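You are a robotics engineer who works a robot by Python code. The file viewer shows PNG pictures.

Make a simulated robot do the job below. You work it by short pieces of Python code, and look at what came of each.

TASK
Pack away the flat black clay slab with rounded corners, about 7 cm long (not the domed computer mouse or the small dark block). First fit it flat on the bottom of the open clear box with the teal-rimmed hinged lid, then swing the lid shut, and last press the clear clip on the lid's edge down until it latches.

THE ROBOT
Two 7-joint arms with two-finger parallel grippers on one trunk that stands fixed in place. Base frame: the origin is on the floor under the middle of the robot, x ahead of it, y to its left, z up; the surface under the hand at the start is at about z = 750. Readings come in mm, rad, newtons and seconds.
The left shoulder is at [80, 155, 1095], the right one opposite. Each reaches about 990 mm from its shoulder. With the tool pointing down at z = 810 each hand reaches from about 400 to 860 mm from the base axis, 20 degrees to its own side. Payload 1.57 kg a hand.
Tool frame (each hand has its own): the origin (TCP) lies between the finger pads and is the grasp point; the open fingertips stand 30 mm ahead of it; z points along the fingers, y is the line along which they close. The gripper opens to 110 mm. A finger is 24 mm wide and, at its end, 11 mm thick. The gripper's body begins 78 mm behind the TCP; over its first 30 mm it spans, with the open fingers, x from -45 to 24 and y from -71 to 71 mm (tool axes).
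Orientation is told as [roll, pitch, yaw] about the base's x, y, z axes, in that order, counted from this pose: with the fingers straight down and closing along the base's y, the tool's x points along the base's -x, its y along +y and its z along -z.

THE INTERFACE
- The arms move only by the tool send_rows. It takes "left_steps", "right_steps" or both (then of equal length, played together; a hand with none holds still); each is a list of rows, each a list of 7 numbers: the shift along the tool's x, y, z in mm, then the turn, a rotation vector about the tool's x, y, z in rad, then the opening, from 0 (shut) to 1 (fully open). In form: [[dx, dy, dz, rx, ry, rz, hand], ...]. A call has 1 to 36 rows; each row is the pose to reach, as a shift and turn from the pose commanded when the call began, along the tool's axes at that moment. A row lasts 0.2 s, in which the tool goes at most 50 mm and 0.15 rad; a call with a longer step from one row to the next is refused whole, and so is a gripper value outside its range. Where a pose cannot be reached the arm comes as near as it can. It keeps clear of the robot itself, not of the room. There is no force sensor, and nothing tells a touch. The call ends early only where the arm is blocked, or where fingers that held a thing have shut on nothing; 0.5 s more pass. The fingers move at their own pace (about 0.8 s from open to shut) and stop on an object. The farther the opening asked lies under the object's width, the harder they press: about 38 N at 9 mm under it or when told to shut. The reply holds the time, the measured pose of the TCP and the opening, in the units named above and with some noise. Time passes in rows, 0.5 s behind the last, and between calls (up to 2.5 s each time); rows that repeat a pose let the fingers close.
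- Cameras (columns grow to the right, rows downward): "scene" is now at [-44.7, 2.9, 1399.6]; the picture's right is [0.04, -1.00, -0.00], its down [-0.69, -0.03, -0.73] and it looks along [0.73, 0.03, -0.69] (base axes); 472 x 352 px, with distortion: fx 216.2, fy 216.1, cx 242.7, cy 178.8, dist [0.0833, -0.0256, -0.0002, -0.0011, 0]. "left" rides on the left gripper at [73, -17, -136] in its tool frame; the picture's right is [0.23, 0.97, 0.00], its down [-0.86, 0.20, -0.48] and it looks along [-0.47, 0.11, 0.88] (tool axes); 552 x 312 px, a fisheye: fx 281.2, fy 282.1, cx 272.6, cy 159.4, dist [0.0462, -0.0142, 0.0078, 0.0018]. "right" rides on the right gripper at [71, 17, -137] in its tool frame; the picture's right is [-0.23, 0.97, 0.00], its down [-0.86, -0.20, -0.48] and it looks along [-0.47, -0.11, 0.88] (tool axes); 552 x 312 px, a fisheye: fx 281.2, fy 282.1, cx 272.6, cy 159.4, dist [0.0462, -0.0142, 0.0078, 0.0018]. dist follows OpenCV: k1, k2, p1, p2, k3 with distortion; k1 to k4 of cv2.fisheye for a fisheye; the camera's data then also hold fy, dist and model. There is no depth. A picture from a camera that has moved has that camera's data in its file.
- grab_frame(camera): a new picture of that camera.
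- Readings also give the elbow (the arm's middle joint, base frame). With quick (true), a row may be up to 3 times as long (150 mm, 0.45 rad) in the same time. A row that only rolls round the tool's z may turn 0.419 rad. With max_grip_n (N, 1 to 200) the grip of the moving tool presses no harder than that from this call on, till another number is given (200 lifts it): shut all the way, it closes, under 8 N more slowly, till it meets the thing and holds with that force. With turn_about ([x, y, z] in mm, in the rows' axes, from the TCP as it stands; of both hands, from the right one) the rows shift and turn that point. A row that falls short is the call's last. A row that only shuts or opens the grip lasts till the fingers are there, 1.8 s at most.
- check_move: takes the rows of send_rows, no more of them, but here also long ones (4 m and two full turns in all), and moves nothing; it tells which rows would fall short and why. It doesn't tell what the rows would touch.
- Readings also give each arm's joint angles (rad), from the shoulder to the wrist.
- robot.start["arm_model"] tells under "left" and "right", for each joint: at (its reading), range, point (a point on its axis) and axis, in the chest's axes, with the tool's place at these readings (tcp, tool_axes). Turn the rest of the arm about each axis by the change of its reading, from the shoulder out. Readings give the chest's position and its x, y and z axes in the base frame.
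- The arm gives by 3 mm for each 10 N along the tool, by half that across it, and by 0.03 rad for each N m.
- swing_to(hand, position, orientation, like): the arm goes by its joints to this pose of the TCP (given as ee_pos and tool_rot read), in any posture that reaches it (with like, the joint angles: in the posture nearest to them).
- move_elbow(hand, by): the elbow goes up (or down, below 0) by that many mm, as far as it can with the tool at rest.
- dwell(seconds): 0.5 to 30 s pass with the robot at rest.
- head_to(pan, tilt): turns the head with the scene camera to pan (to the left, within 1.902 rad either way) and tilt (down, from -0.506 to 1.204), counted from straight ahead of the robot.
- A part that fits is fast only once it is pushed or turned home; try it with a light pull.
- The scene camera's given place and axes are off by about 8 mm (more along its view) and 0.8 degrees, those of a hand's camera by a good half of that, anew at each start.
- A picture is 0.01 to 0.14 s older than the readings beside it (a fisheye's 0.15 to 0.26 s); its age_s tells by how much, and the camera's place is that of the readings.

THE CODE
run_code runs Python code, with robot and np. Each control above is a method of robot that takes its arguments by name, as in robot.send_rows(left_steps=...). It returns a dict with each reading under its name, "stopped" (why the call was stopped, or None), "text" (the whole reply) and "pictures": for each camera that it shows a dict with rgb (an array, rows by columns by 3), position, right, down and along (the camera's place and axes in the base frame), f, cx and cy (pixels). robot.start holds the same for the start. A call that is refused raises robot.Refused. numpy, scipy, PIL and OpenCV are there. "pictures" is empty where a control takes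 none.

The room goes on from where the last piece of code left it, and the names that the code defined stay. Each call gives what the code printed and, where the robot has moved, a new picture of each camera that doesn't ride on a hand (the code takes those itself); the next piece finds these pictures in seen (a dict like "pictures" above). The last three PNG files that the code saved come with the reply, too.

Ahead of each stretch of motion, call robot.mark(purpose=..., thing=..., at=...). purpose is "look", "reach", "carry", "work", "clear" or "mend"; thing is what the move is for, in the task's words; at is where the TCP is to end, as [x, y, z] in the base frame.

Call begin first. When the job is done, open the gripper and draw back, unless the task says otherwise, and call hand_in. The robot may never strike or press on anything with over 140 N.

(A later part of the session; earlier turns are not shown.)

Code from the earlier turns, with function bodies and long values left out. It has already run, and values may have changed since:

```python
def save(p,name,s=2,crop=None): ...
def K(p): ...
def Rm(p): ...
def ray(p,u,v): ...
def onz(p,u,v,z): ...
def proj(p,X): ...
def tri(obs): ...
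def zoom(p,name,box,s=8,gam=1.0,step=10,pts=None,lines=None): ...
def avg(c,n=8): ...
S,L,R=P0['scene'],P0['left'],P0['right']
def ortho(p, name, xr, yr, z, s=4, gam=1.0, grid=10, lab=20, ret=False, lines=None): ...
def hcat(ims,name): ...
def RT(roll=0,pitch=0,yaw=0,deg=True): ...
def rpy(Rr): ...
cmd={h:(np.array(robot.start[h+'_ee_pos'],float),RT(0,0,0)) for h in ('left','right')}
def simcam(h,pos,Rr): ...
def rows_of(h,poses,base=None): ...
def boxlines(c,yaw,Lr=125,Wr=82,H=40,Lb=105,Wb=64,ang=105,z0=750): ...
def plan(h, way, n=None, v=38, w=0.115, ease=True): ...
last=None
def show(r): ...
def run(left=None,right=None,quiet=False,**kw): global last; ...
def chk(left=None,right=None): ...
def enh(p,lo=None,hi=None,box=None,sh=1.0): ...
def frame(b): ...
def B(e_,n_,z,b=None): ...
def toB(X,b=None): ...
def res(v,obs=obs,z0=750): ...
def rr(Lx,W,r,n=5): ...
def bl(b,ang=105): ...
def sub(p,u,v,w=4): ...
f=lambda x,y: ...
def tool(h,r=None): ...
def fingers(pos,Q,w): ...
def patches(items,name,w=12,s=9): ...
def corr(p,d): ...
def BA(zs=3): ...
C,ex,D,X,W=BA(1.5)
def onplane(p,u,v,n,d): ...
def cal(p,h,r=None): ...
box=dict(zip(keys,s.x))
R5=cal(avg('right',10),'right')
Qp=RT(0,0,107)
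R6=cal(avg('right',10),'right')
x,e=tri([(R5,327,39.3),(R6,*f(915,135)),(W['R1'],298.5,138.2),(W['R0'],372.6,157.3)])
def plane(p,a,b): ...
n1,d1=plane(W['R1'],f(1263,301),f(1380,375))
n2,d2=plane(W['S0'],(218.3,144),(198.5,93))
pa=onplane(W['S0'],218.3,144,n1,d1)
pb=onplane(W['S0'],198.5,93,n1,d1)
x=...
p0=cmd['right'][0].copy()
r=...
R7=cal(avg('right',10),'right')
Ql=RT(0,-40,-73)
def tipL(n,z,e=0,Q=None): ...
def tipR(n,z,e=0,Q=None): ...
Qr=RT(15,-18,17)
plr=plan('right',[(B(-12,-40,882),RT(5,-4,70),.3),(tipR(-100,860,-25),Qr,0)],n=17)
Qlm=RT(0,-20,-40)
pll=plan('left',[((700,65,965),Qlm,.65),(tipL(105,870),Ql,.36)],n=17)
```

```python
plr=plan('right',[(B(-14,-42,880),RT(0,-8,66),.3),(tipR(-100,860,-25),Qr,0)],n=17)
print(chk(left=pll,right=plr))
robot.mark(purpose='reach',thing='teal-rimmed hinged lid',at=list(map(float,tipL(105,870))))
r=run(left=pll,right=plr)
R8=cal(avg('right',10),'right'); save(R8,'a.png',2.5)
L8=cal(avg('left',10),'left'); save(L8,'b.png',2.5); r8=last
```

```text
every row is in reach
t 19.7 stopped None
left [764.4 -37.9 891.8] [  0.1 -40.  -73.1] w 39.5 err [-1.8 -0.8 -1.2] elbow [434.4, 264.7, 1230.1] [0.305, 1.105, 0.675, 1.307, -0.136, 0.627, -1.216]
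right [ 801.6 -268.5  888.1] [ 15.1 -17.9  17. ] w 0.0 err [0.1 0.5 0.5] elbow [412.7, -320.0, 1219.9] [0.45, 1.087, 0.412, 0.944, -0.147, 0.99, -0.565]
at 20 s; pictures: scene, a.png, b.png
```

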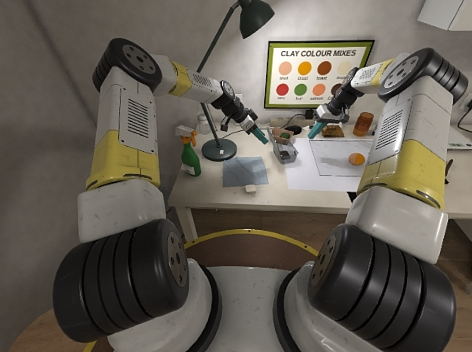

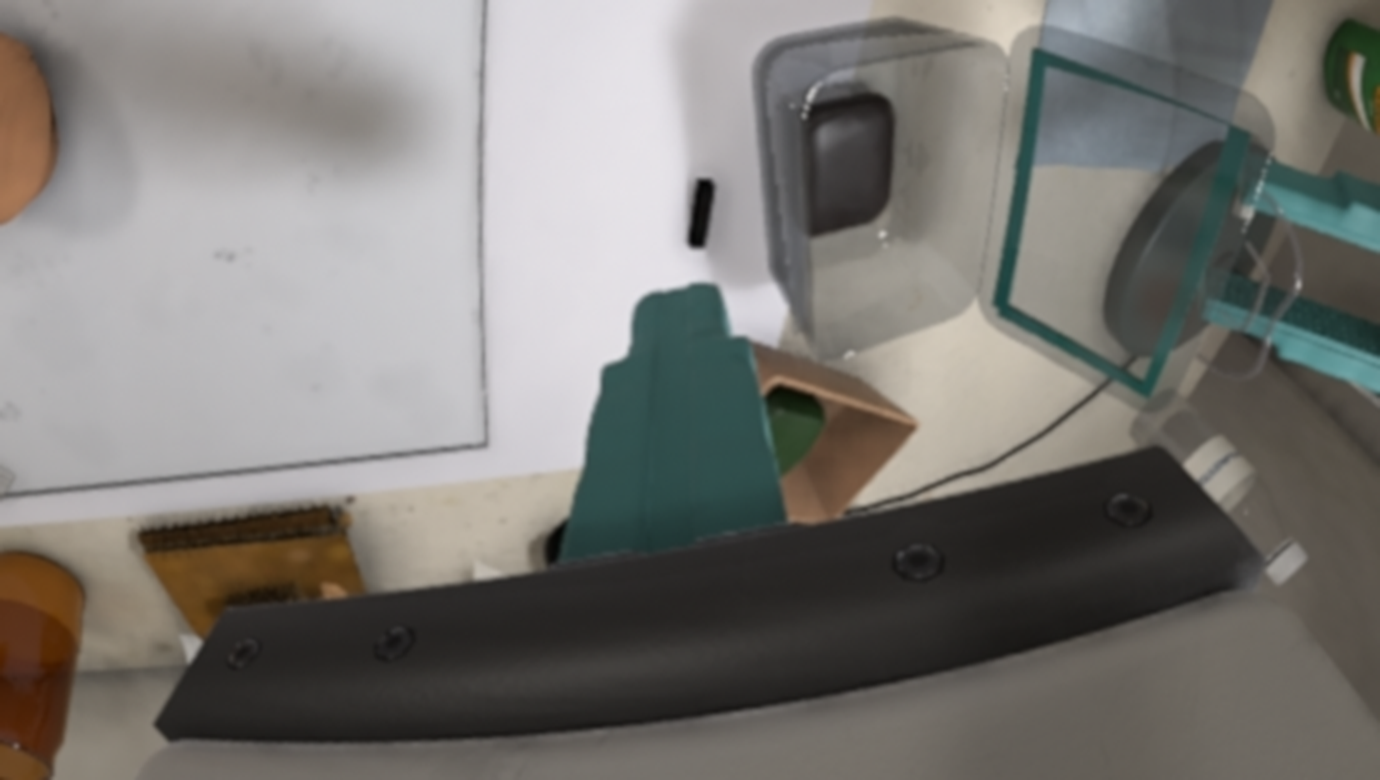

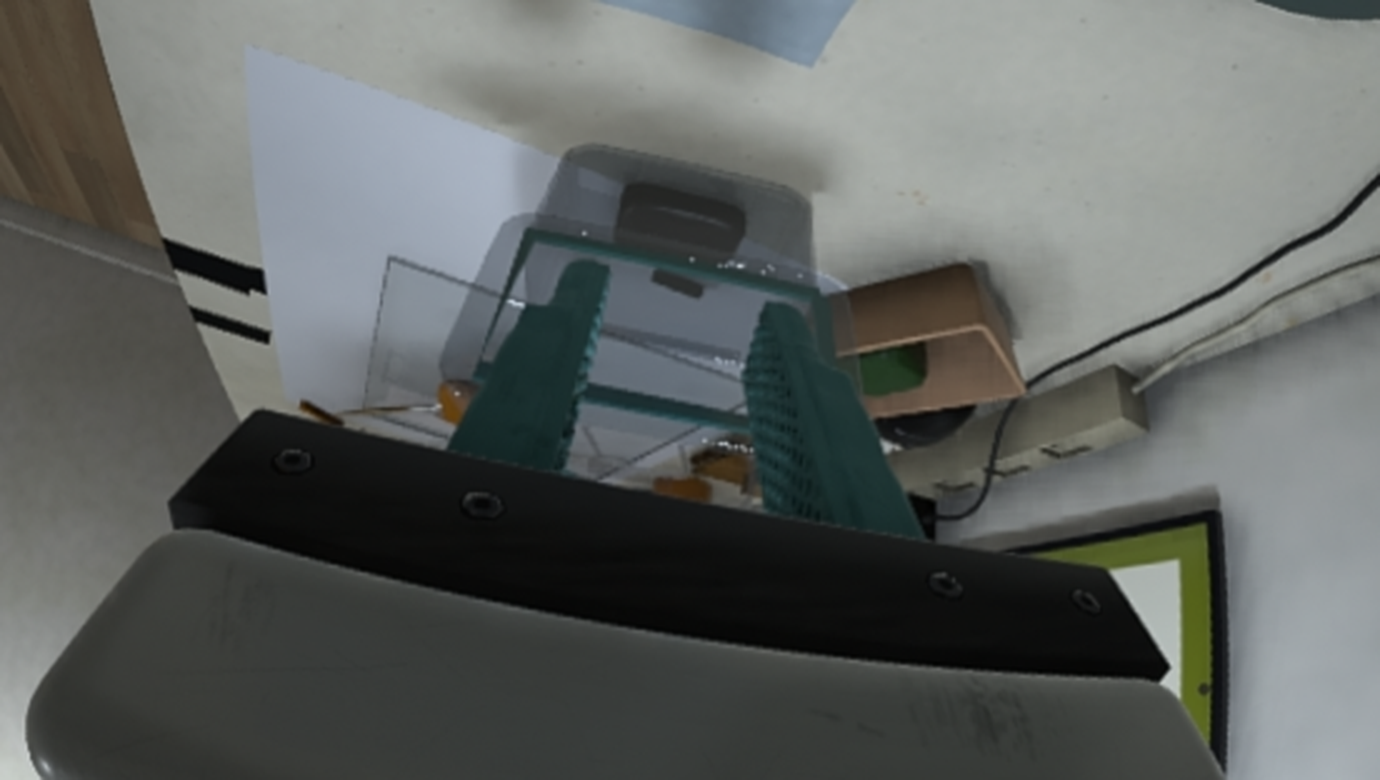

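```python
for nm,o in [('teal low near',[(R8,*f(1034,48)),(L8,*f(526,227))]),('teal low far',[(R8,*f(994,311)),(L8,*f(822,291)),(R7,*f(538,482))]),('teal up near',[(R8,*f(1250,133)),(L8,*f(474,378)),(W['L1'],75.5,110),(W['R0'],464,144)])]:
    x,e=tri(o); print(nm,toB(x),e)
print('rim hinge',toB(onz(R8,*f(1003,130),807)),toB(onz(R8,*f(985,260),807)))
print('rim far',toB(onz(R8,*f(900,343),807)),'near',toB(onz(R8,*f(900,55),807)))
print('paper',onz(L8,*f(246,45),750),'bit',onz(L8,*f(678,284),754.4),onz(R8,*f(701,213),754.4),'mat',onz(L8,*f(389,257),752),onz(R8,*f(487,444),752))
zoom(enh(R8,30,220),'a.png',(380,0,552,170),6,lines=bl(box,112)[:1])
zoom(enh(R8,30,220),'b.png',(280,0,430,160),6,lines=bl(box,112)[:2])
zoom(enh(L8,20,160,sh=.3),'c.png',(160,40,370,210),6,lines=bl(box,112)[:2])
```

```text
teal low near [-58.9  47.5 811.7] [array([-0. ,  0.2]), array([-0.2, -0.1])]
teal low far [ 58.3  47.7 811.8] [array([-0.3,  0. ]), array([2. , 1.3]), array([ 2.7, -0.9])]
teal up near [-57.3  74.5 884.2] [array([-0.4, -0.2]), array([-1.5, -0.6]), array([0.1, 0.6]), array([0.1, 0.3])]
rim hinge [-26.4  41.5 807. ] [ 32.5  42.  807. ]
rim far [ 63.4   2.5 807. ] near [-61.7  -5.2 807. ]
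paper [ 587.6 -159.   750. ] bit [ 831.2 -214.4  754.4] [ 829.7 -212.7  754.4] mat [ 675.5 -303.8  752. ] [ 948.5 -300.5  752. ]
at 20 s; pictures: a.png, b.png, c.png
```

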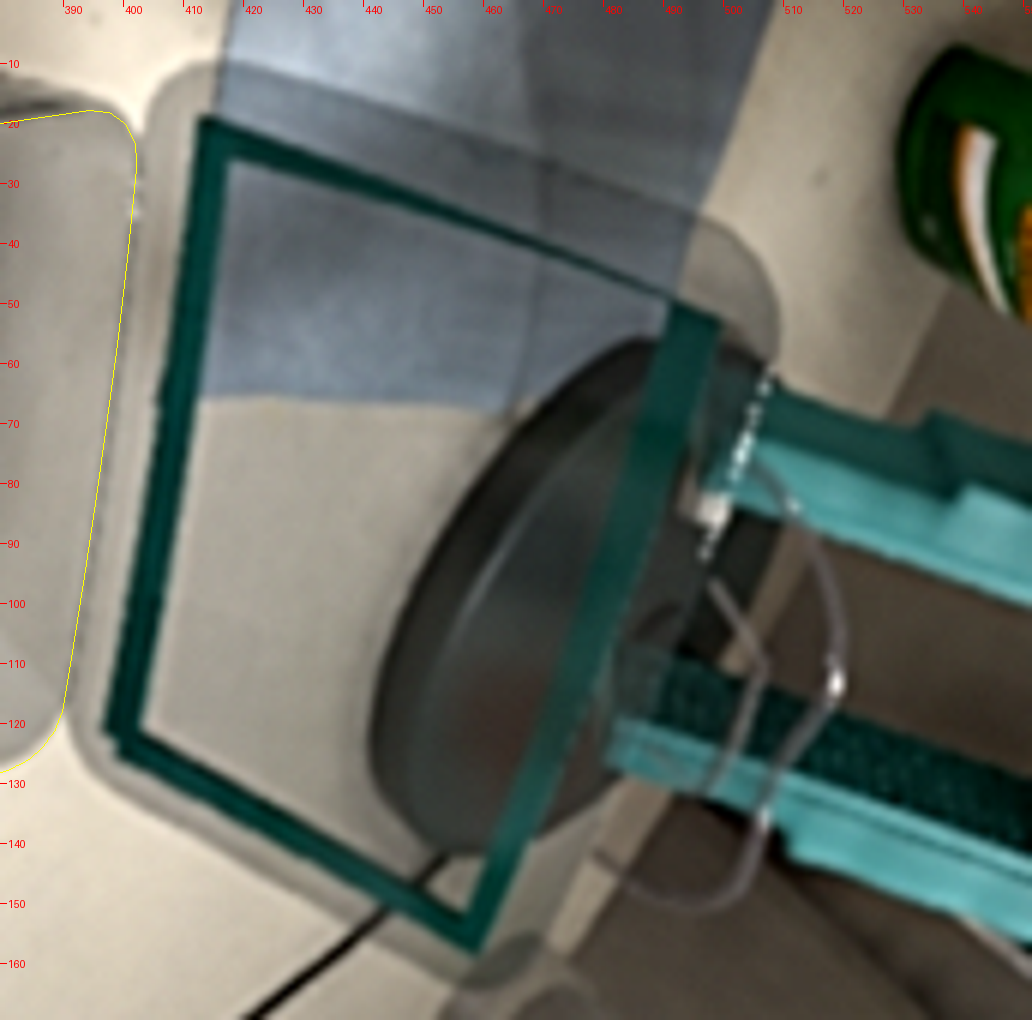

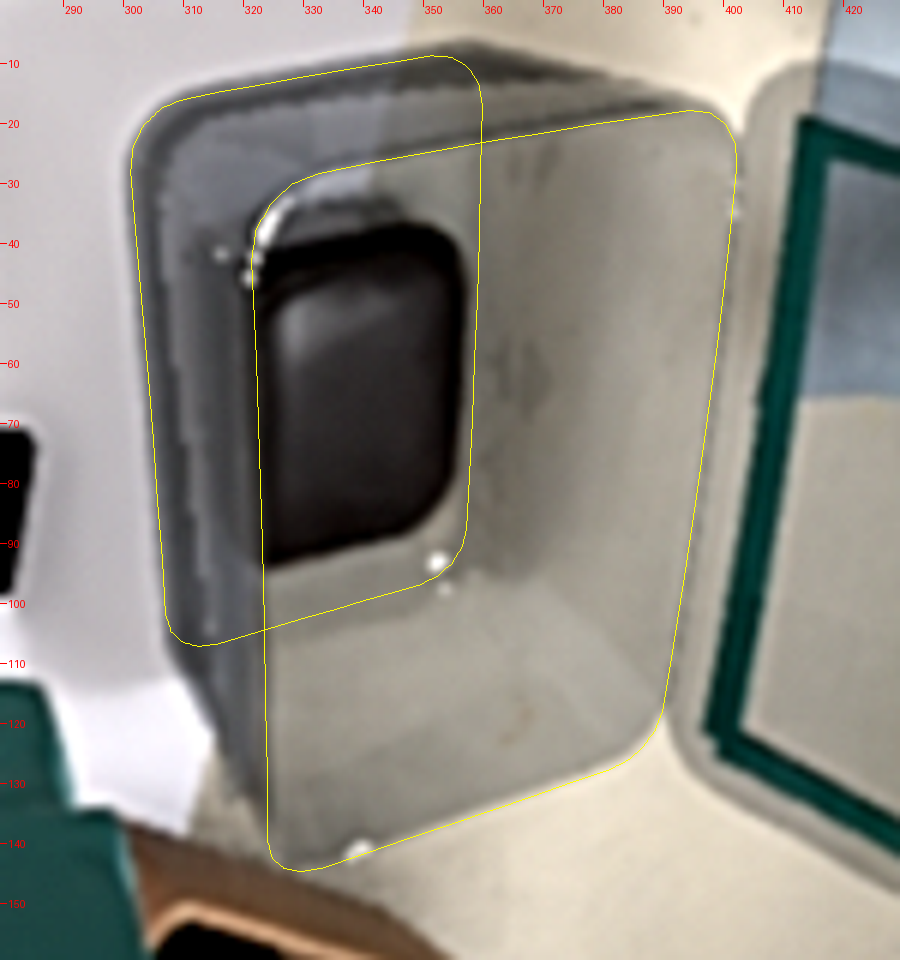

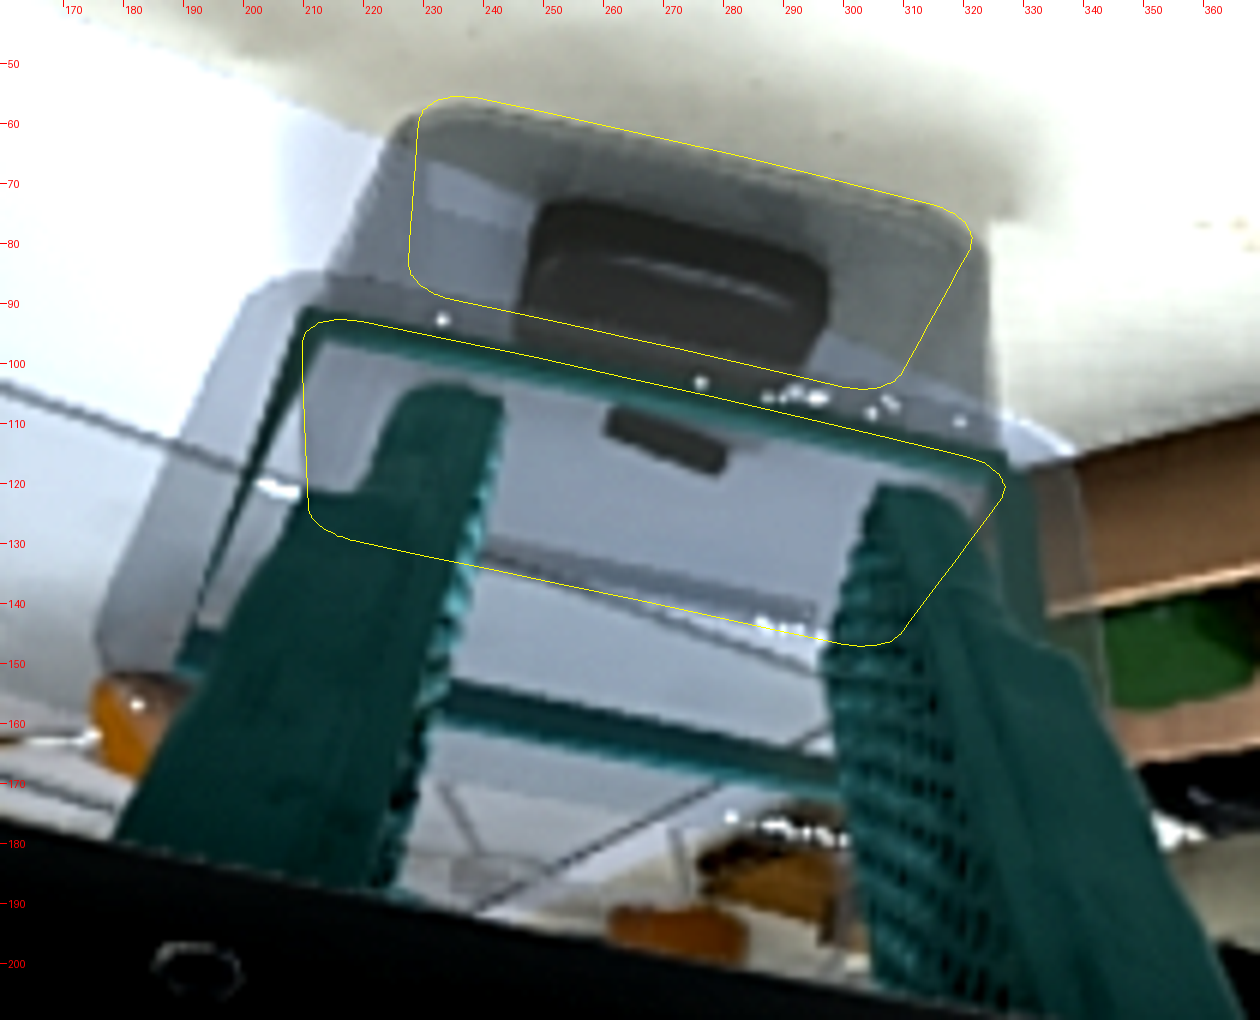

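```python
c_,e_,n_,k_=frame(box)
th=np.radians(110.4); nrm=n_*np.sin(th)+k_*np.cos(th); dirn=-n_*np.cos(th)+k_*np.sin(th); H0=B(0,42.5,805.5)
for uv in [(504,76),(519,108),(503,148),(494,151),(479,142),(498,96),(507,110),(497,132),(508,60)]:
    x=onplane(R8,*uv,nrm,nrm@H0+3); print(uv,'e',round((x-H0)@e_,1),'r',round((x-H0)@dirn,1))
def arc(t,rad=62,off=5):
    a=np.radians(t); o=off+11.5*abs(np.sin(a-np.radians(40)))
    return tipL(42.5-rad*np.cos(a)+o*np.sin(a),805.5+rad*np.sin(a)+o*np.cos(a),e=1.5)
robot.mark(purpose='work',thing='teal-rimmed hinged lid',at=list(map(float,arc(0,58))))
r=run(left=[(tipL(94,866,1),Ql,.36)]+[(arc(t),Ql,.36) for t in (112,103,94,85,76,68)])
R9=cal(avg('right',6),'right'); save(R9,'a.png',2.5)
L9=cal(avg('left',6),'left'); save(L9,'b.png',2.5); r9=last
```

```text
(504, 76) e -41.1 r 94.1
(519, 108) e -22.3 r 114.8
(503, 148) e 19.3 r 117.7
(494, 151) e 27.1 r 111.7
(479, 142) e 27.1 r 95.5
(498, 96) e -23.0 r 95.2
(507, 110) e -15.4 r 106.5
(497, 132) e 8.1 r 106.5
(508, 60) e -54.6 r 93.0
t 21.6 stopped None
left [ 789.8 -107.7  887.7] [  0.1 -40.  -73.1] w 39.5 err [-0.   1.8 -2.2] elbow [453.3, 203.8, 1203.2] [0.138, 1.19, 0.635, 1.121, -0.143, 0.66, -1.138]
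right [ 801.9 -268.2  887.9] [ 15.1 -17.9  17. ] w 0.0 err [0.4 0.8 0.3] elbow [412.7, -320.0, 1219.9] [0.449, 1.087, 0.412, 0.944, -0.147, 0.99, -0.565]
at 22 s; pictures: scene, a.png, b.png
```

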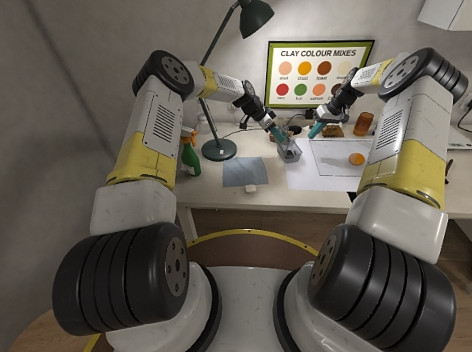

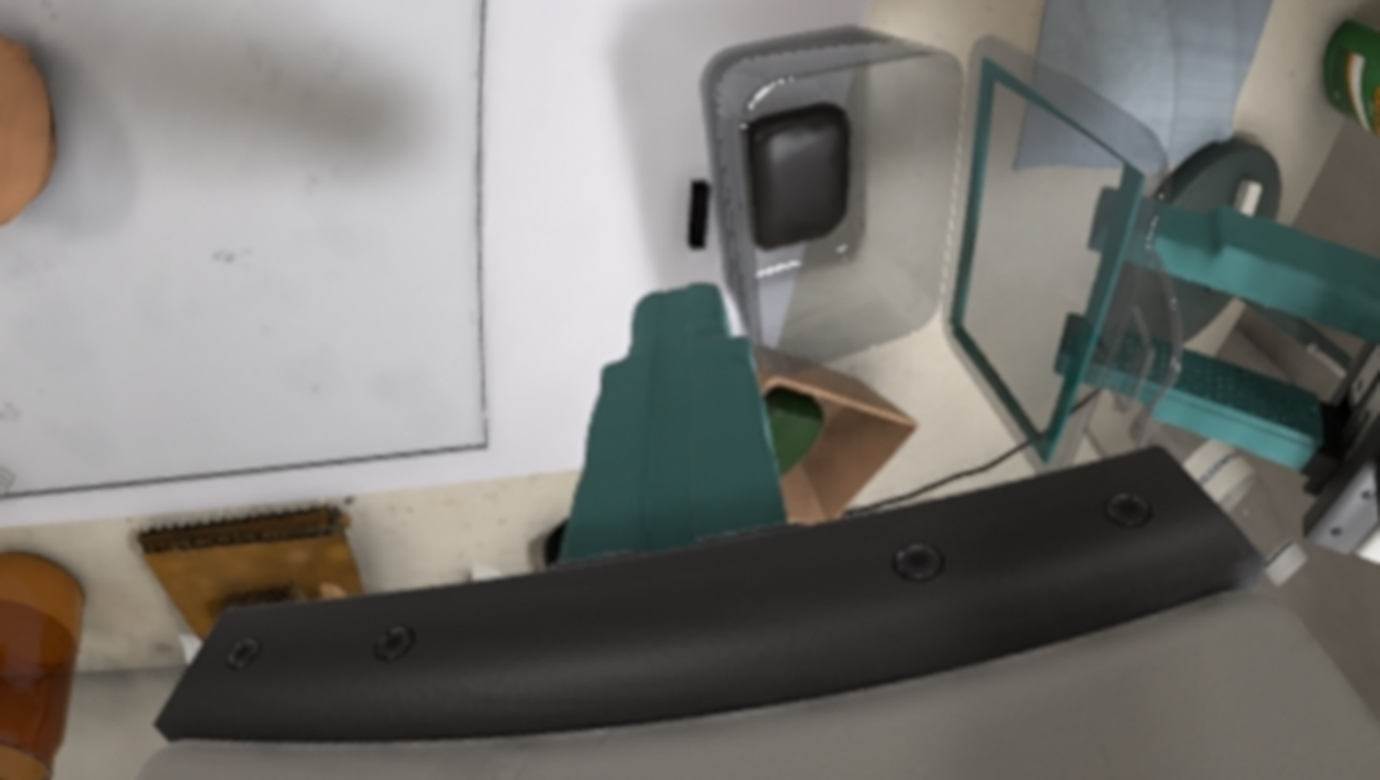

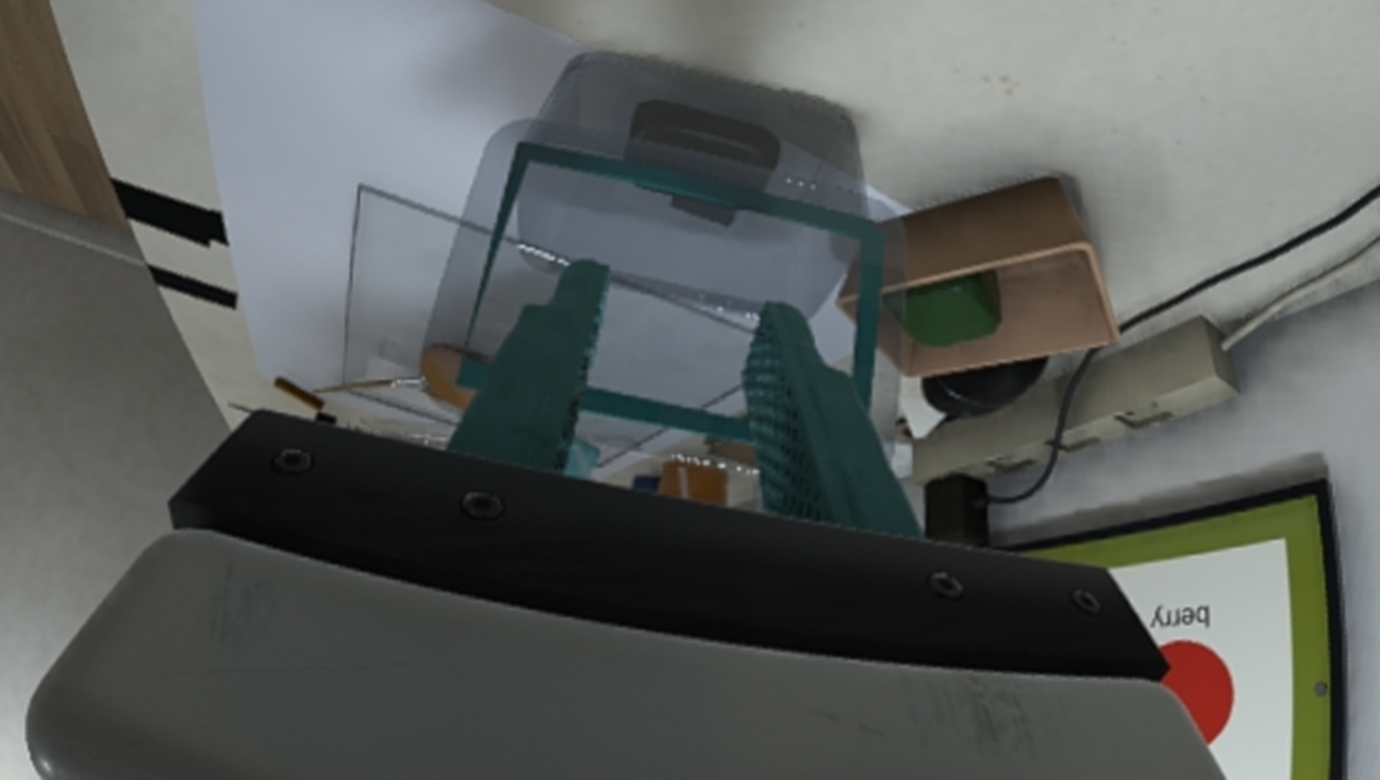

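```python
for nm,o in [('teal low near',[(R9,*f(984,56)),(L9,*f(517,141))]),('teal low far',[(R9,*f(949,331)),(L9,*f(884,223))]),('teal up near',[(R9,*f(1145,178)),(L9,*f(456,386))])]:
    x,e=tri(o); print(nm,toB(x),e)
print('rim hinge',toB(onz(R9,*f(959,130),805.5)),toB(onz(R9,*f(944,280),805.5)))
print('bit',[onz(R9,*f(*uv),756) for uv in [(700,182),(696,248)]],[onz(R8,*f(*uv),756) for uv in [(705,180),(696,247)]])
print('bit B',[toB(onz(R9,*f(*uv),756)) for uv in [(700,182),(696,248)]])
print('bottom latch side',[toB(onz(R9,*f(*uv),750)) for uv in [(700,95),(720,270)]],[toB(onz(R8,*f(*uv),750)) for uv in [(752,80),(769,265)]])
print('bottom hinge side',[toB(onz(L9,*f(*uv),750)) for uv in [(610,51),(820,96)]],[toB(onz(L8,*f(*uv),750)) for uv in [(600,143),(785,186)]])
pos,Q=tool('left'); print('left tip',toB(pos+30*Q[:,2]))
zoom(enh(R9,30,220),'a.png',(260,0,500,200),5.5)
zoom(enh(L9,20,160,sh=.3),'b.png',(150,10,390,210),5.5)
```

```text
teal low near [-57.2  25.6 811. ] [array([-0.3,  1.1]), array([-1.1, -0.6])]
teal low far [ 62.8  25.7 810. ] [array([-0. , -0.3]), array([0.3, 0.4])]
teal up near [-53.7  17.9 889.8] [array([-0.2,  1.3]), array([-1. , -0.7])]
rim hinge [-29.1  22.  805.5] [ 38.   22.7 805.5]
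bit [array([ 815.4, -216. ,  756. ]), array([ 845.3, -212.6,  756. ])] [array([ 814.3, -214.3,  756. ]), array([ 844.6, -212.9,  756. ])]
bit B [array([ -5.2, -61.2, 756. ]), array([ 24.3, -66.7, 756. ])]
bottom latch side [array([-38.2, -54.8, 750. ]), array([ 43.3, -55.8, 750. ])] [array([-39.7, -33.7, 750. ]), array([ 48.3, -32.7, 750. ])]
bottom hinge side [array([-38.5,  14.2, 750. ]), array([ 41. ,  17.3, 750. ])] [array([-42.1,  31.1, 750. ]), array([ 41.7,  31.3, 750. ])]
left tip [  2.   30.6 864.7]
at 22 s; pictures: a.png, b.png
```

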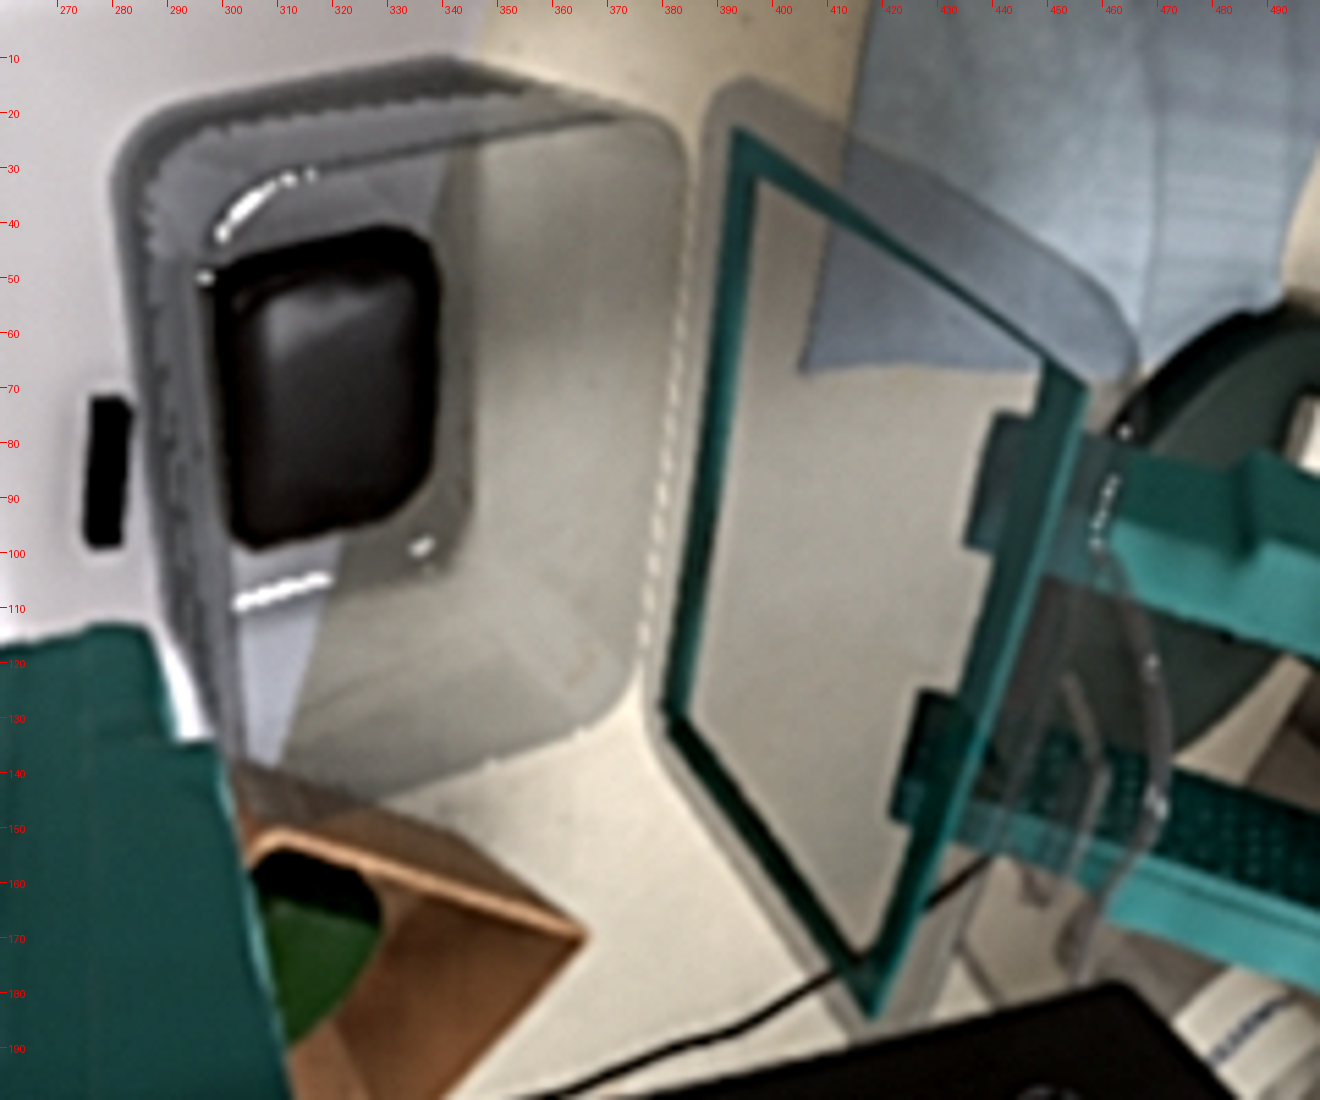

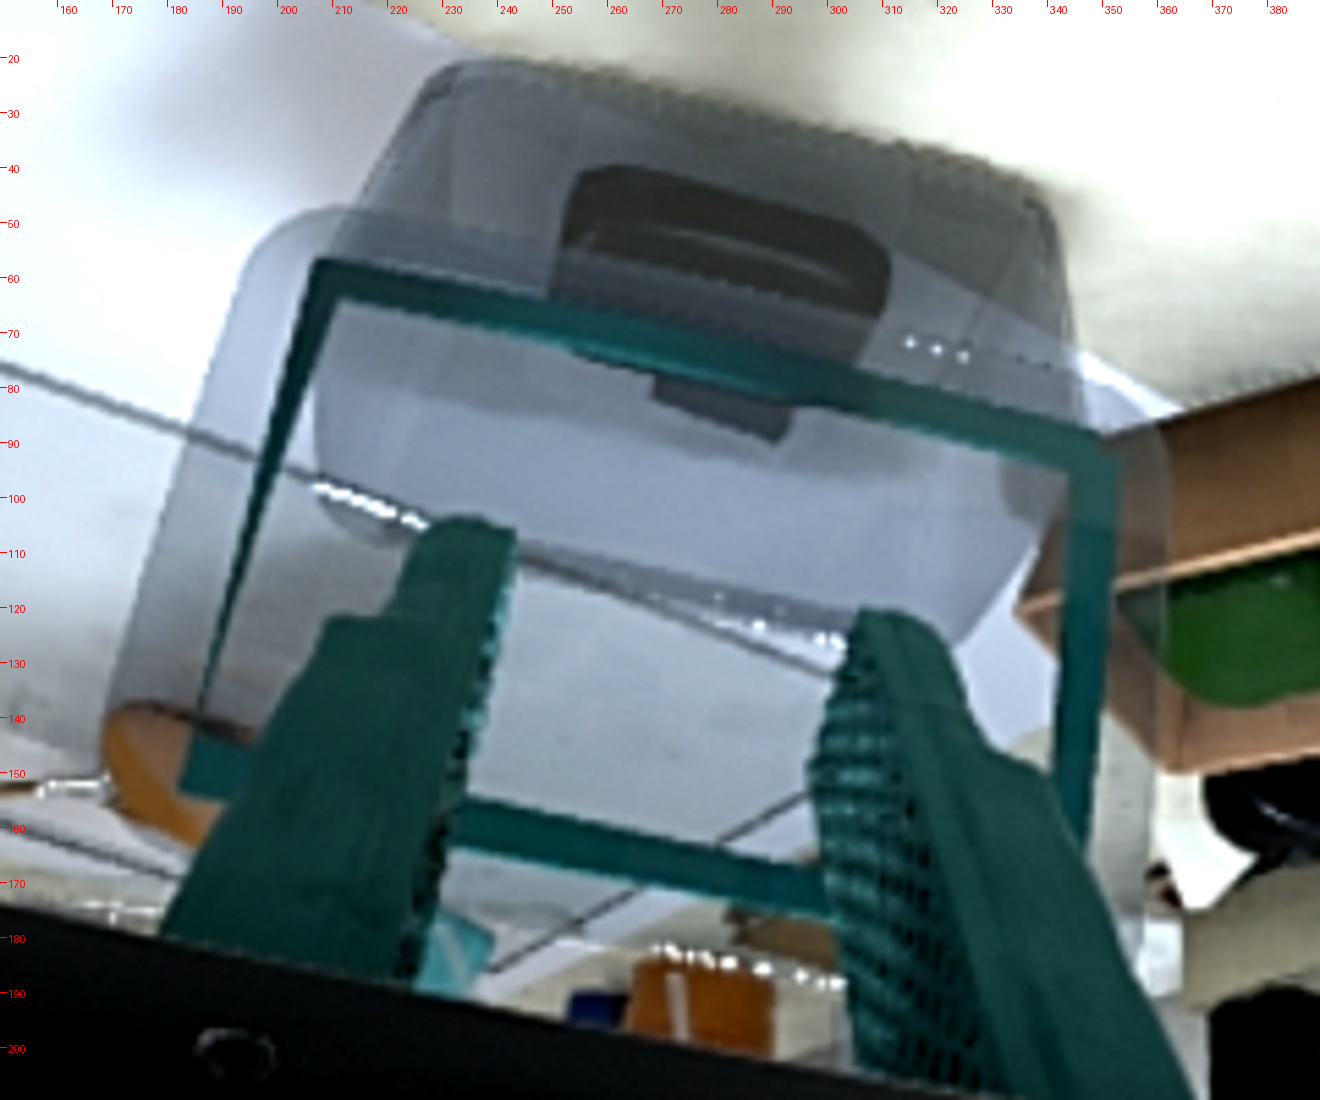

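```python
HN=21.3
def front(phi,rad,hn=None):
    a=np.radians(phi); hn=HN if hn is None else hn
    return tipL(hn-rad*np.cos(a)+8.8,805+rad*np.sin(a)-7.4,e=2.5)
print(toB(cmd['left'][0]),toB(front(90.4,67)))
robot.mark(purpose='work',thing='teal-rimmed hinged lid',at=list(map(float,tipL(-30,817))))
r=run(left=[(front(p,q),Ql,.36) for p,q in [(86,66),(81,64),(76,62.7),(71,61.7)]])
def lidstate(Rp,Lp,pts):
    for nm,a,b in pts:
        x,e=tri([(Rp,*f(*a)),(Lp,*f(*b))]); print(nm,toB(x),e)
R10=cal(avg('right',6),'right'); save(R10,'a.png',2.5)
L10=cal(avg('left',6),'left'); save(L10,'b.png',2.5); r10=last
```

```text
[  1.5  48.2 889.9] [  2.5  49.9 887.6]
t 22.7 stopped None
left [ 794.9 -126.3  876.9] [  0.  -40.  -73.1] w 39.5 err [-1.4  1.  -2. ] elbow [463.0, 184.8, 1188.2] [0.096, 1.232, 0.625, 1.056, -0.148, 0.668, -1.127]
right [ 801.9 -268.4  887.8] [ 15.1 -17.9  17. ] w 0.0 err [0.4 0.6 0.2] elbow [412.7, -320.0, 1219.9] [0.449, 1.087, 0.412, 0.944, -0.147, 0.99, -0.565]
at 23 s; pictures: scene, a.png, b.png
```

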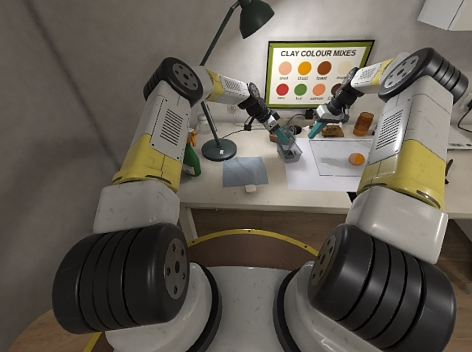

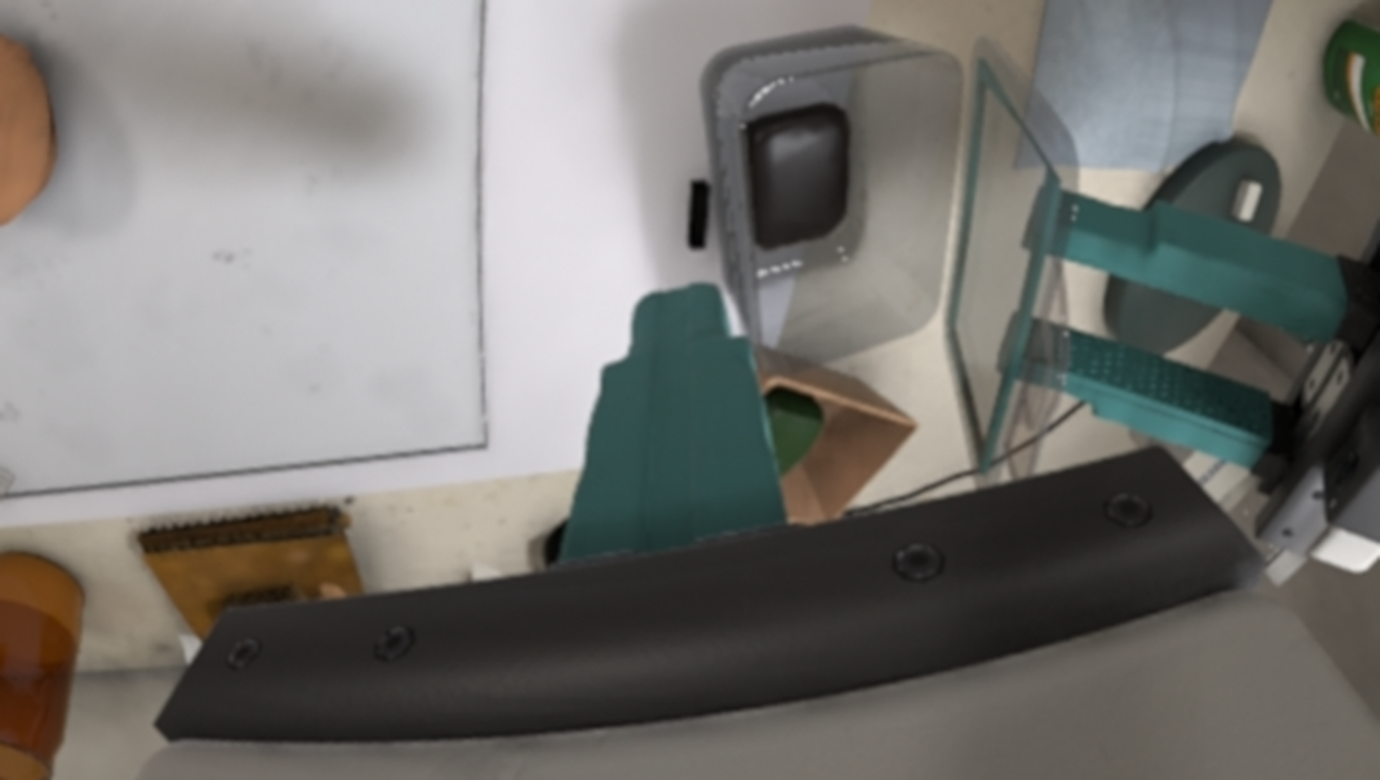

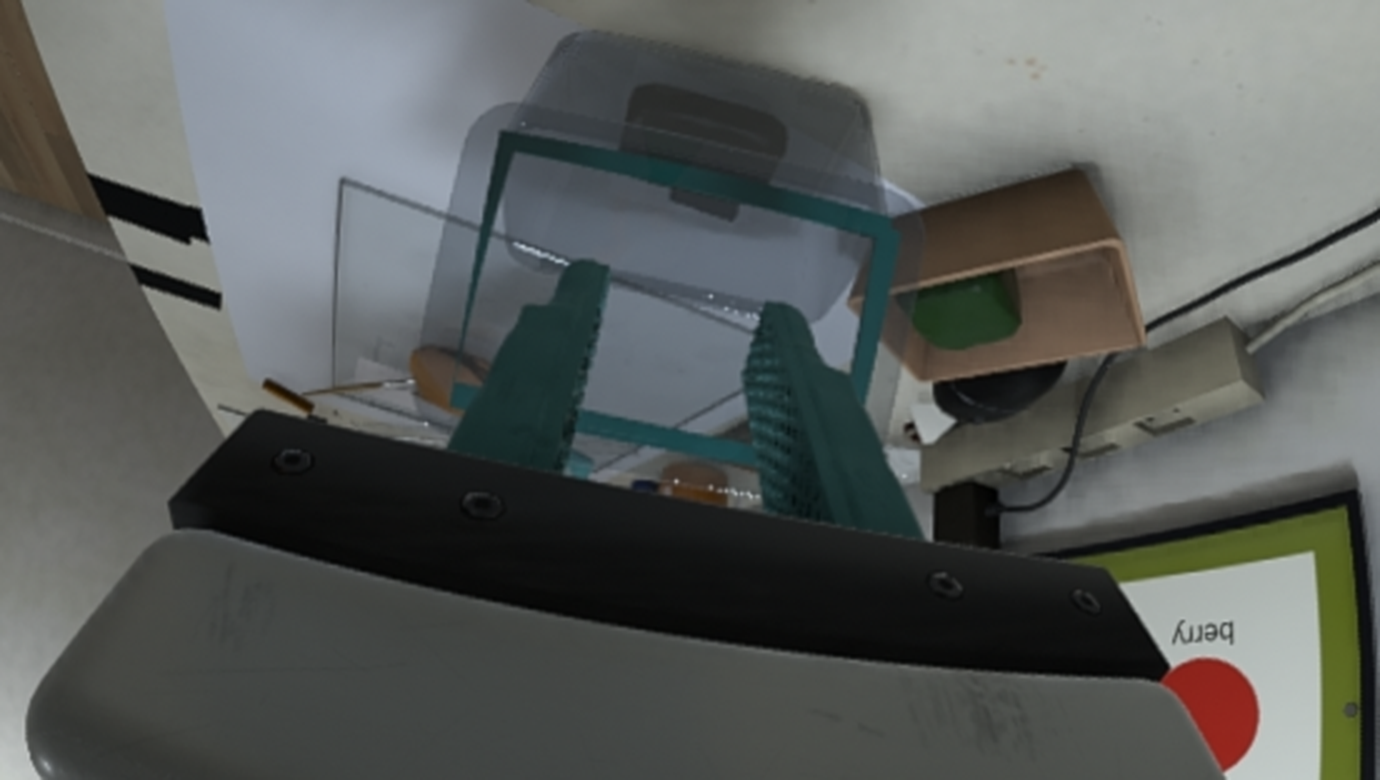

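```python
def arc2(t,rad,off=5.5):
    a=np.radians(t); o=off+11.5*abs(np.sin(a-np.radians(40)))
    return tipL(HN-rad*np.cos(a)+o*np.sin(a),805+rad*np.sin(a)+o*np.cos(a),e=2.5)
print(toB(cmd['left'][0]),toB(arc2(66,51)))
r=run(left=[(arc2(t,q),Ql,.36) for t,q in [(59,49.5),(50,48),(40,47.3),(30,47),(20,46.5),(11,46),(4,45.5),(0,45)]])
R11=cal(avg('right',10),'right'); save(R11,'a.png',2.5)
L11=cal(avg('left',10),'left'); save(L11,'b.png',2.5); r11=last
zoom(enh(R11,30,220),'c.png',(240,0,420,170),6)
```

```text
[  2.5  29.3 878.9] [  2.5  29.5 878.9]
t 24.7 stopped None
left [ 807.1 -160.   842.1] [  0.2 -40.3 -73.1] w 39.4 err [ 0.9 -0.5  1.2] elbow [469.7, 151.1, 1156.3] [0.024, 1.342, 0.611, 0.92, -0.155, 0.672, -1.129]
right [ 801.8 -268.4  887.9] [ 15.1 -17.9  17. ] w 0.0 err [0.3 0.6 0.3] elbow [412.7, -320.0, 1219.9] [0.449, 1.087, 0.412, 0.942, -0.147, 0.99, -0.565]
at 25 s; pictures: scene, a.png, b.png, c.png
```

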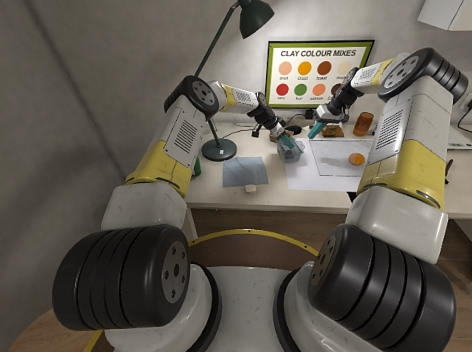

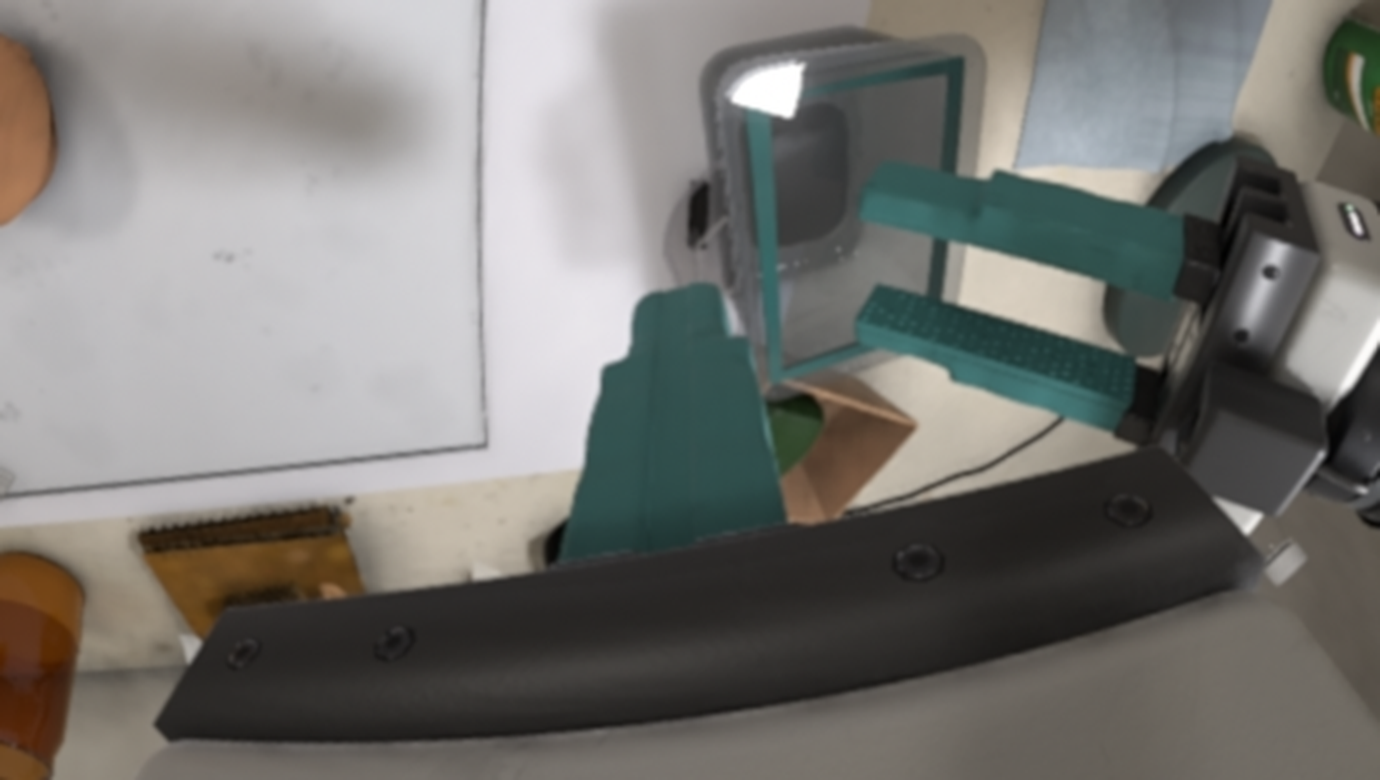

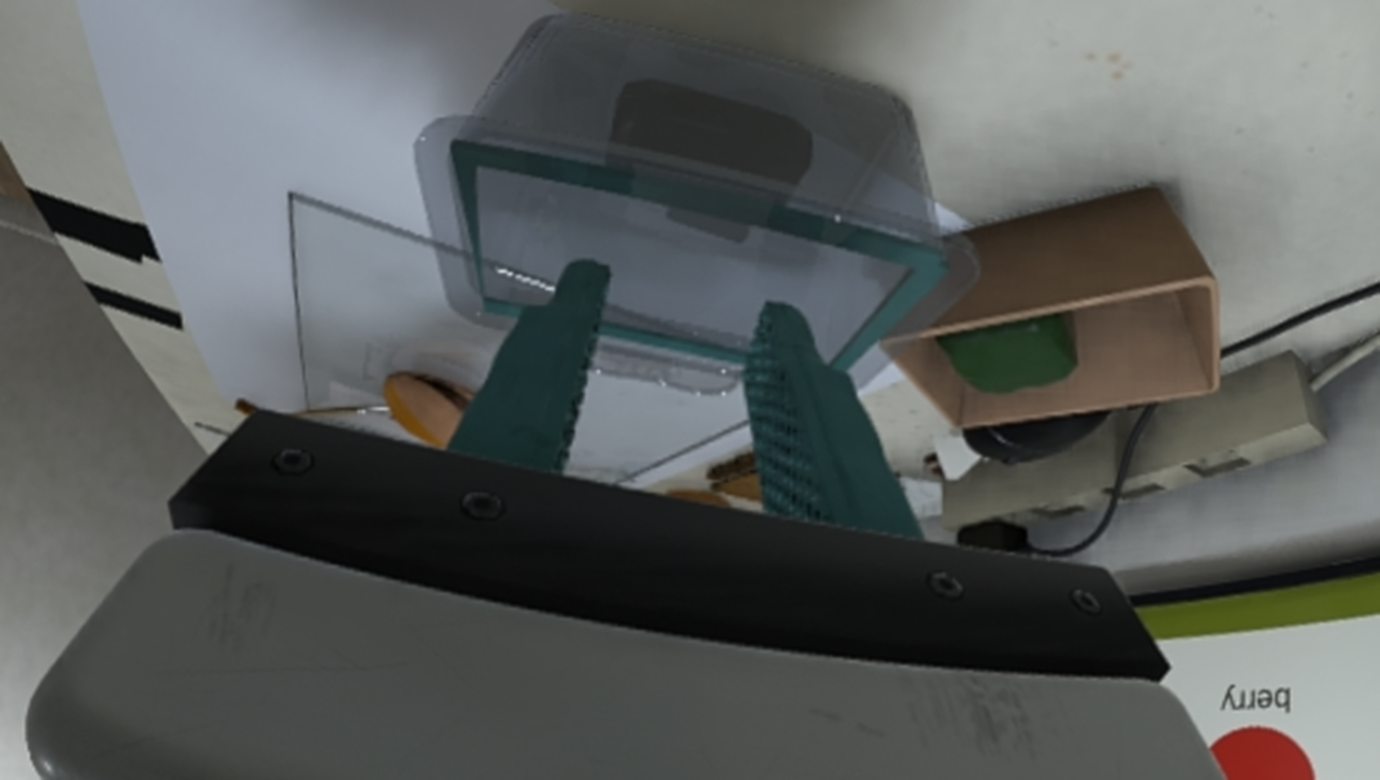

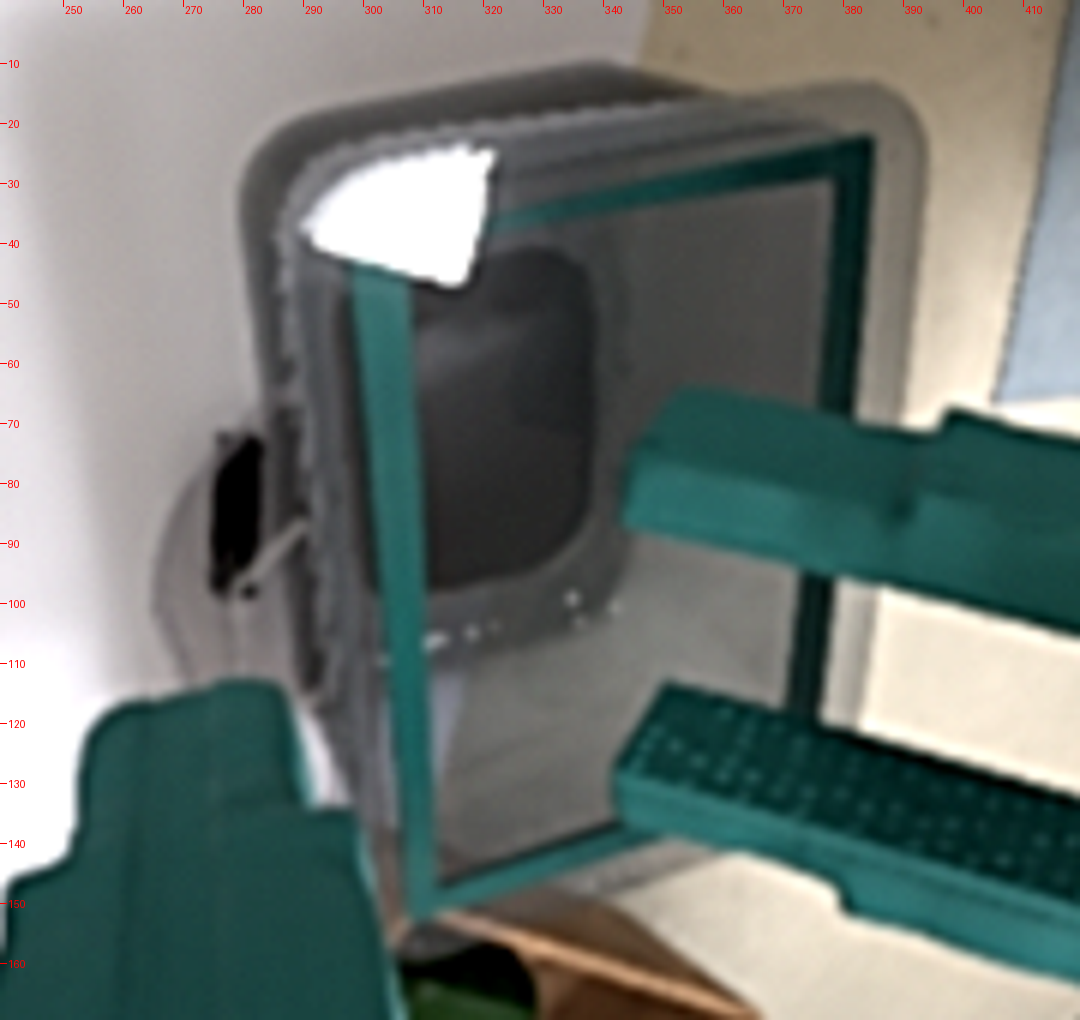

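```python
x,e=tri([(R11,385.5,22),(L11,*f(451,140))]); print('teal hinge near',toB(x),e)
def lineline(p,a,b,q,c,d):
    n1,d1=plane(q,c,d); return [toB(onplane(p,*uv,n1,d1)) for uv in (a,b)]
print('teal latch mid',lineline(R11,(304,55),(308.5,130),L11,f(505,308),f(730,355)))
print('teal hinge mid',lineline(R11,(381.5,32),(373.5,115),L11,f(520,163),f(880,244)))
print('clip tip',lineline(R11,(265,100),(265.5,102),L11,f(615,374),f(720,394)))
for z in (808,811):
    print(z,'clip',[toB(onz(R11,*uv,z)) for uv in [(265,100),(289,67),(276,74),(290,87),(277,98)]],'lid edge',[toB(onz(R11,*uv,z)) for uv in [(289.5,39),(298,125),(393.5,30),(384,118)]])
pos,Q=tool('left'); print('left tip',toB(pos+30*Q[:,2]),'rear edge',toB(pos+30*Q[:,2]+11.5*Q[:,0]))
zoom(enh(L11,30,150,sh=.3),'a.png',(150,30,400,180),5.5)
S11=corr(avg('scene',10),C['S']); zoom(enh(S11,30,230,sh=0),'b.png',(255,115,330,175),14)
```

```text
teal hinge near [-57.8  18.8 808.9] [array([-0.3,  0.8]), array([-1.2, -0.6])]
teal latch mid [array([-44.9, -55.9, 809.9]), array([ 29.5, -56.5, 809.5])]
teal hinge mid [array([-50.3,  15.2, 809.3]), array([ 37.4,  15.5, 808.8])]
clip tip [array([-15.1, -91.3, 809.2]), array([-13.1, -91.2, 809.3])]
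808 clip [array([-14.2, -91. , 808. ]), array([-37.2, -68.1, 808. ]), array([-34.2, -79. , 808. ]), array([-19.4, -69.2, 808. ]), array([-12.8, -81.1, 808. ])] lid edge [array([-59.5, -65.3, 808. ]), array([ 21.3, -65.6, 808. ]), array([-49.7,  29.1, 808. ]), array([ 47. ,  30.7, 808. ])]
811 clip [array([-16.2, -91.6, 811. ]), array([-38.8, -69.1, 811. ]), array([-35.9, -79.8, 811. ]), array([-21.4, -70.1, 811. ]), array([-14.8, -81.8, 811. ])] lid edge [array([-60.8, -66.3, 811. ]), array([ 18.7, -66.6, 811. ]), array([-51.1,  26.6, 811. ]), array([ 43.9,  28.1, 811. ])]
left tip [  3.3 -24.6 819.2] rear edge [  3.3 -15.8 811.8]
at 25 s; pictures: a.png, b.png
```

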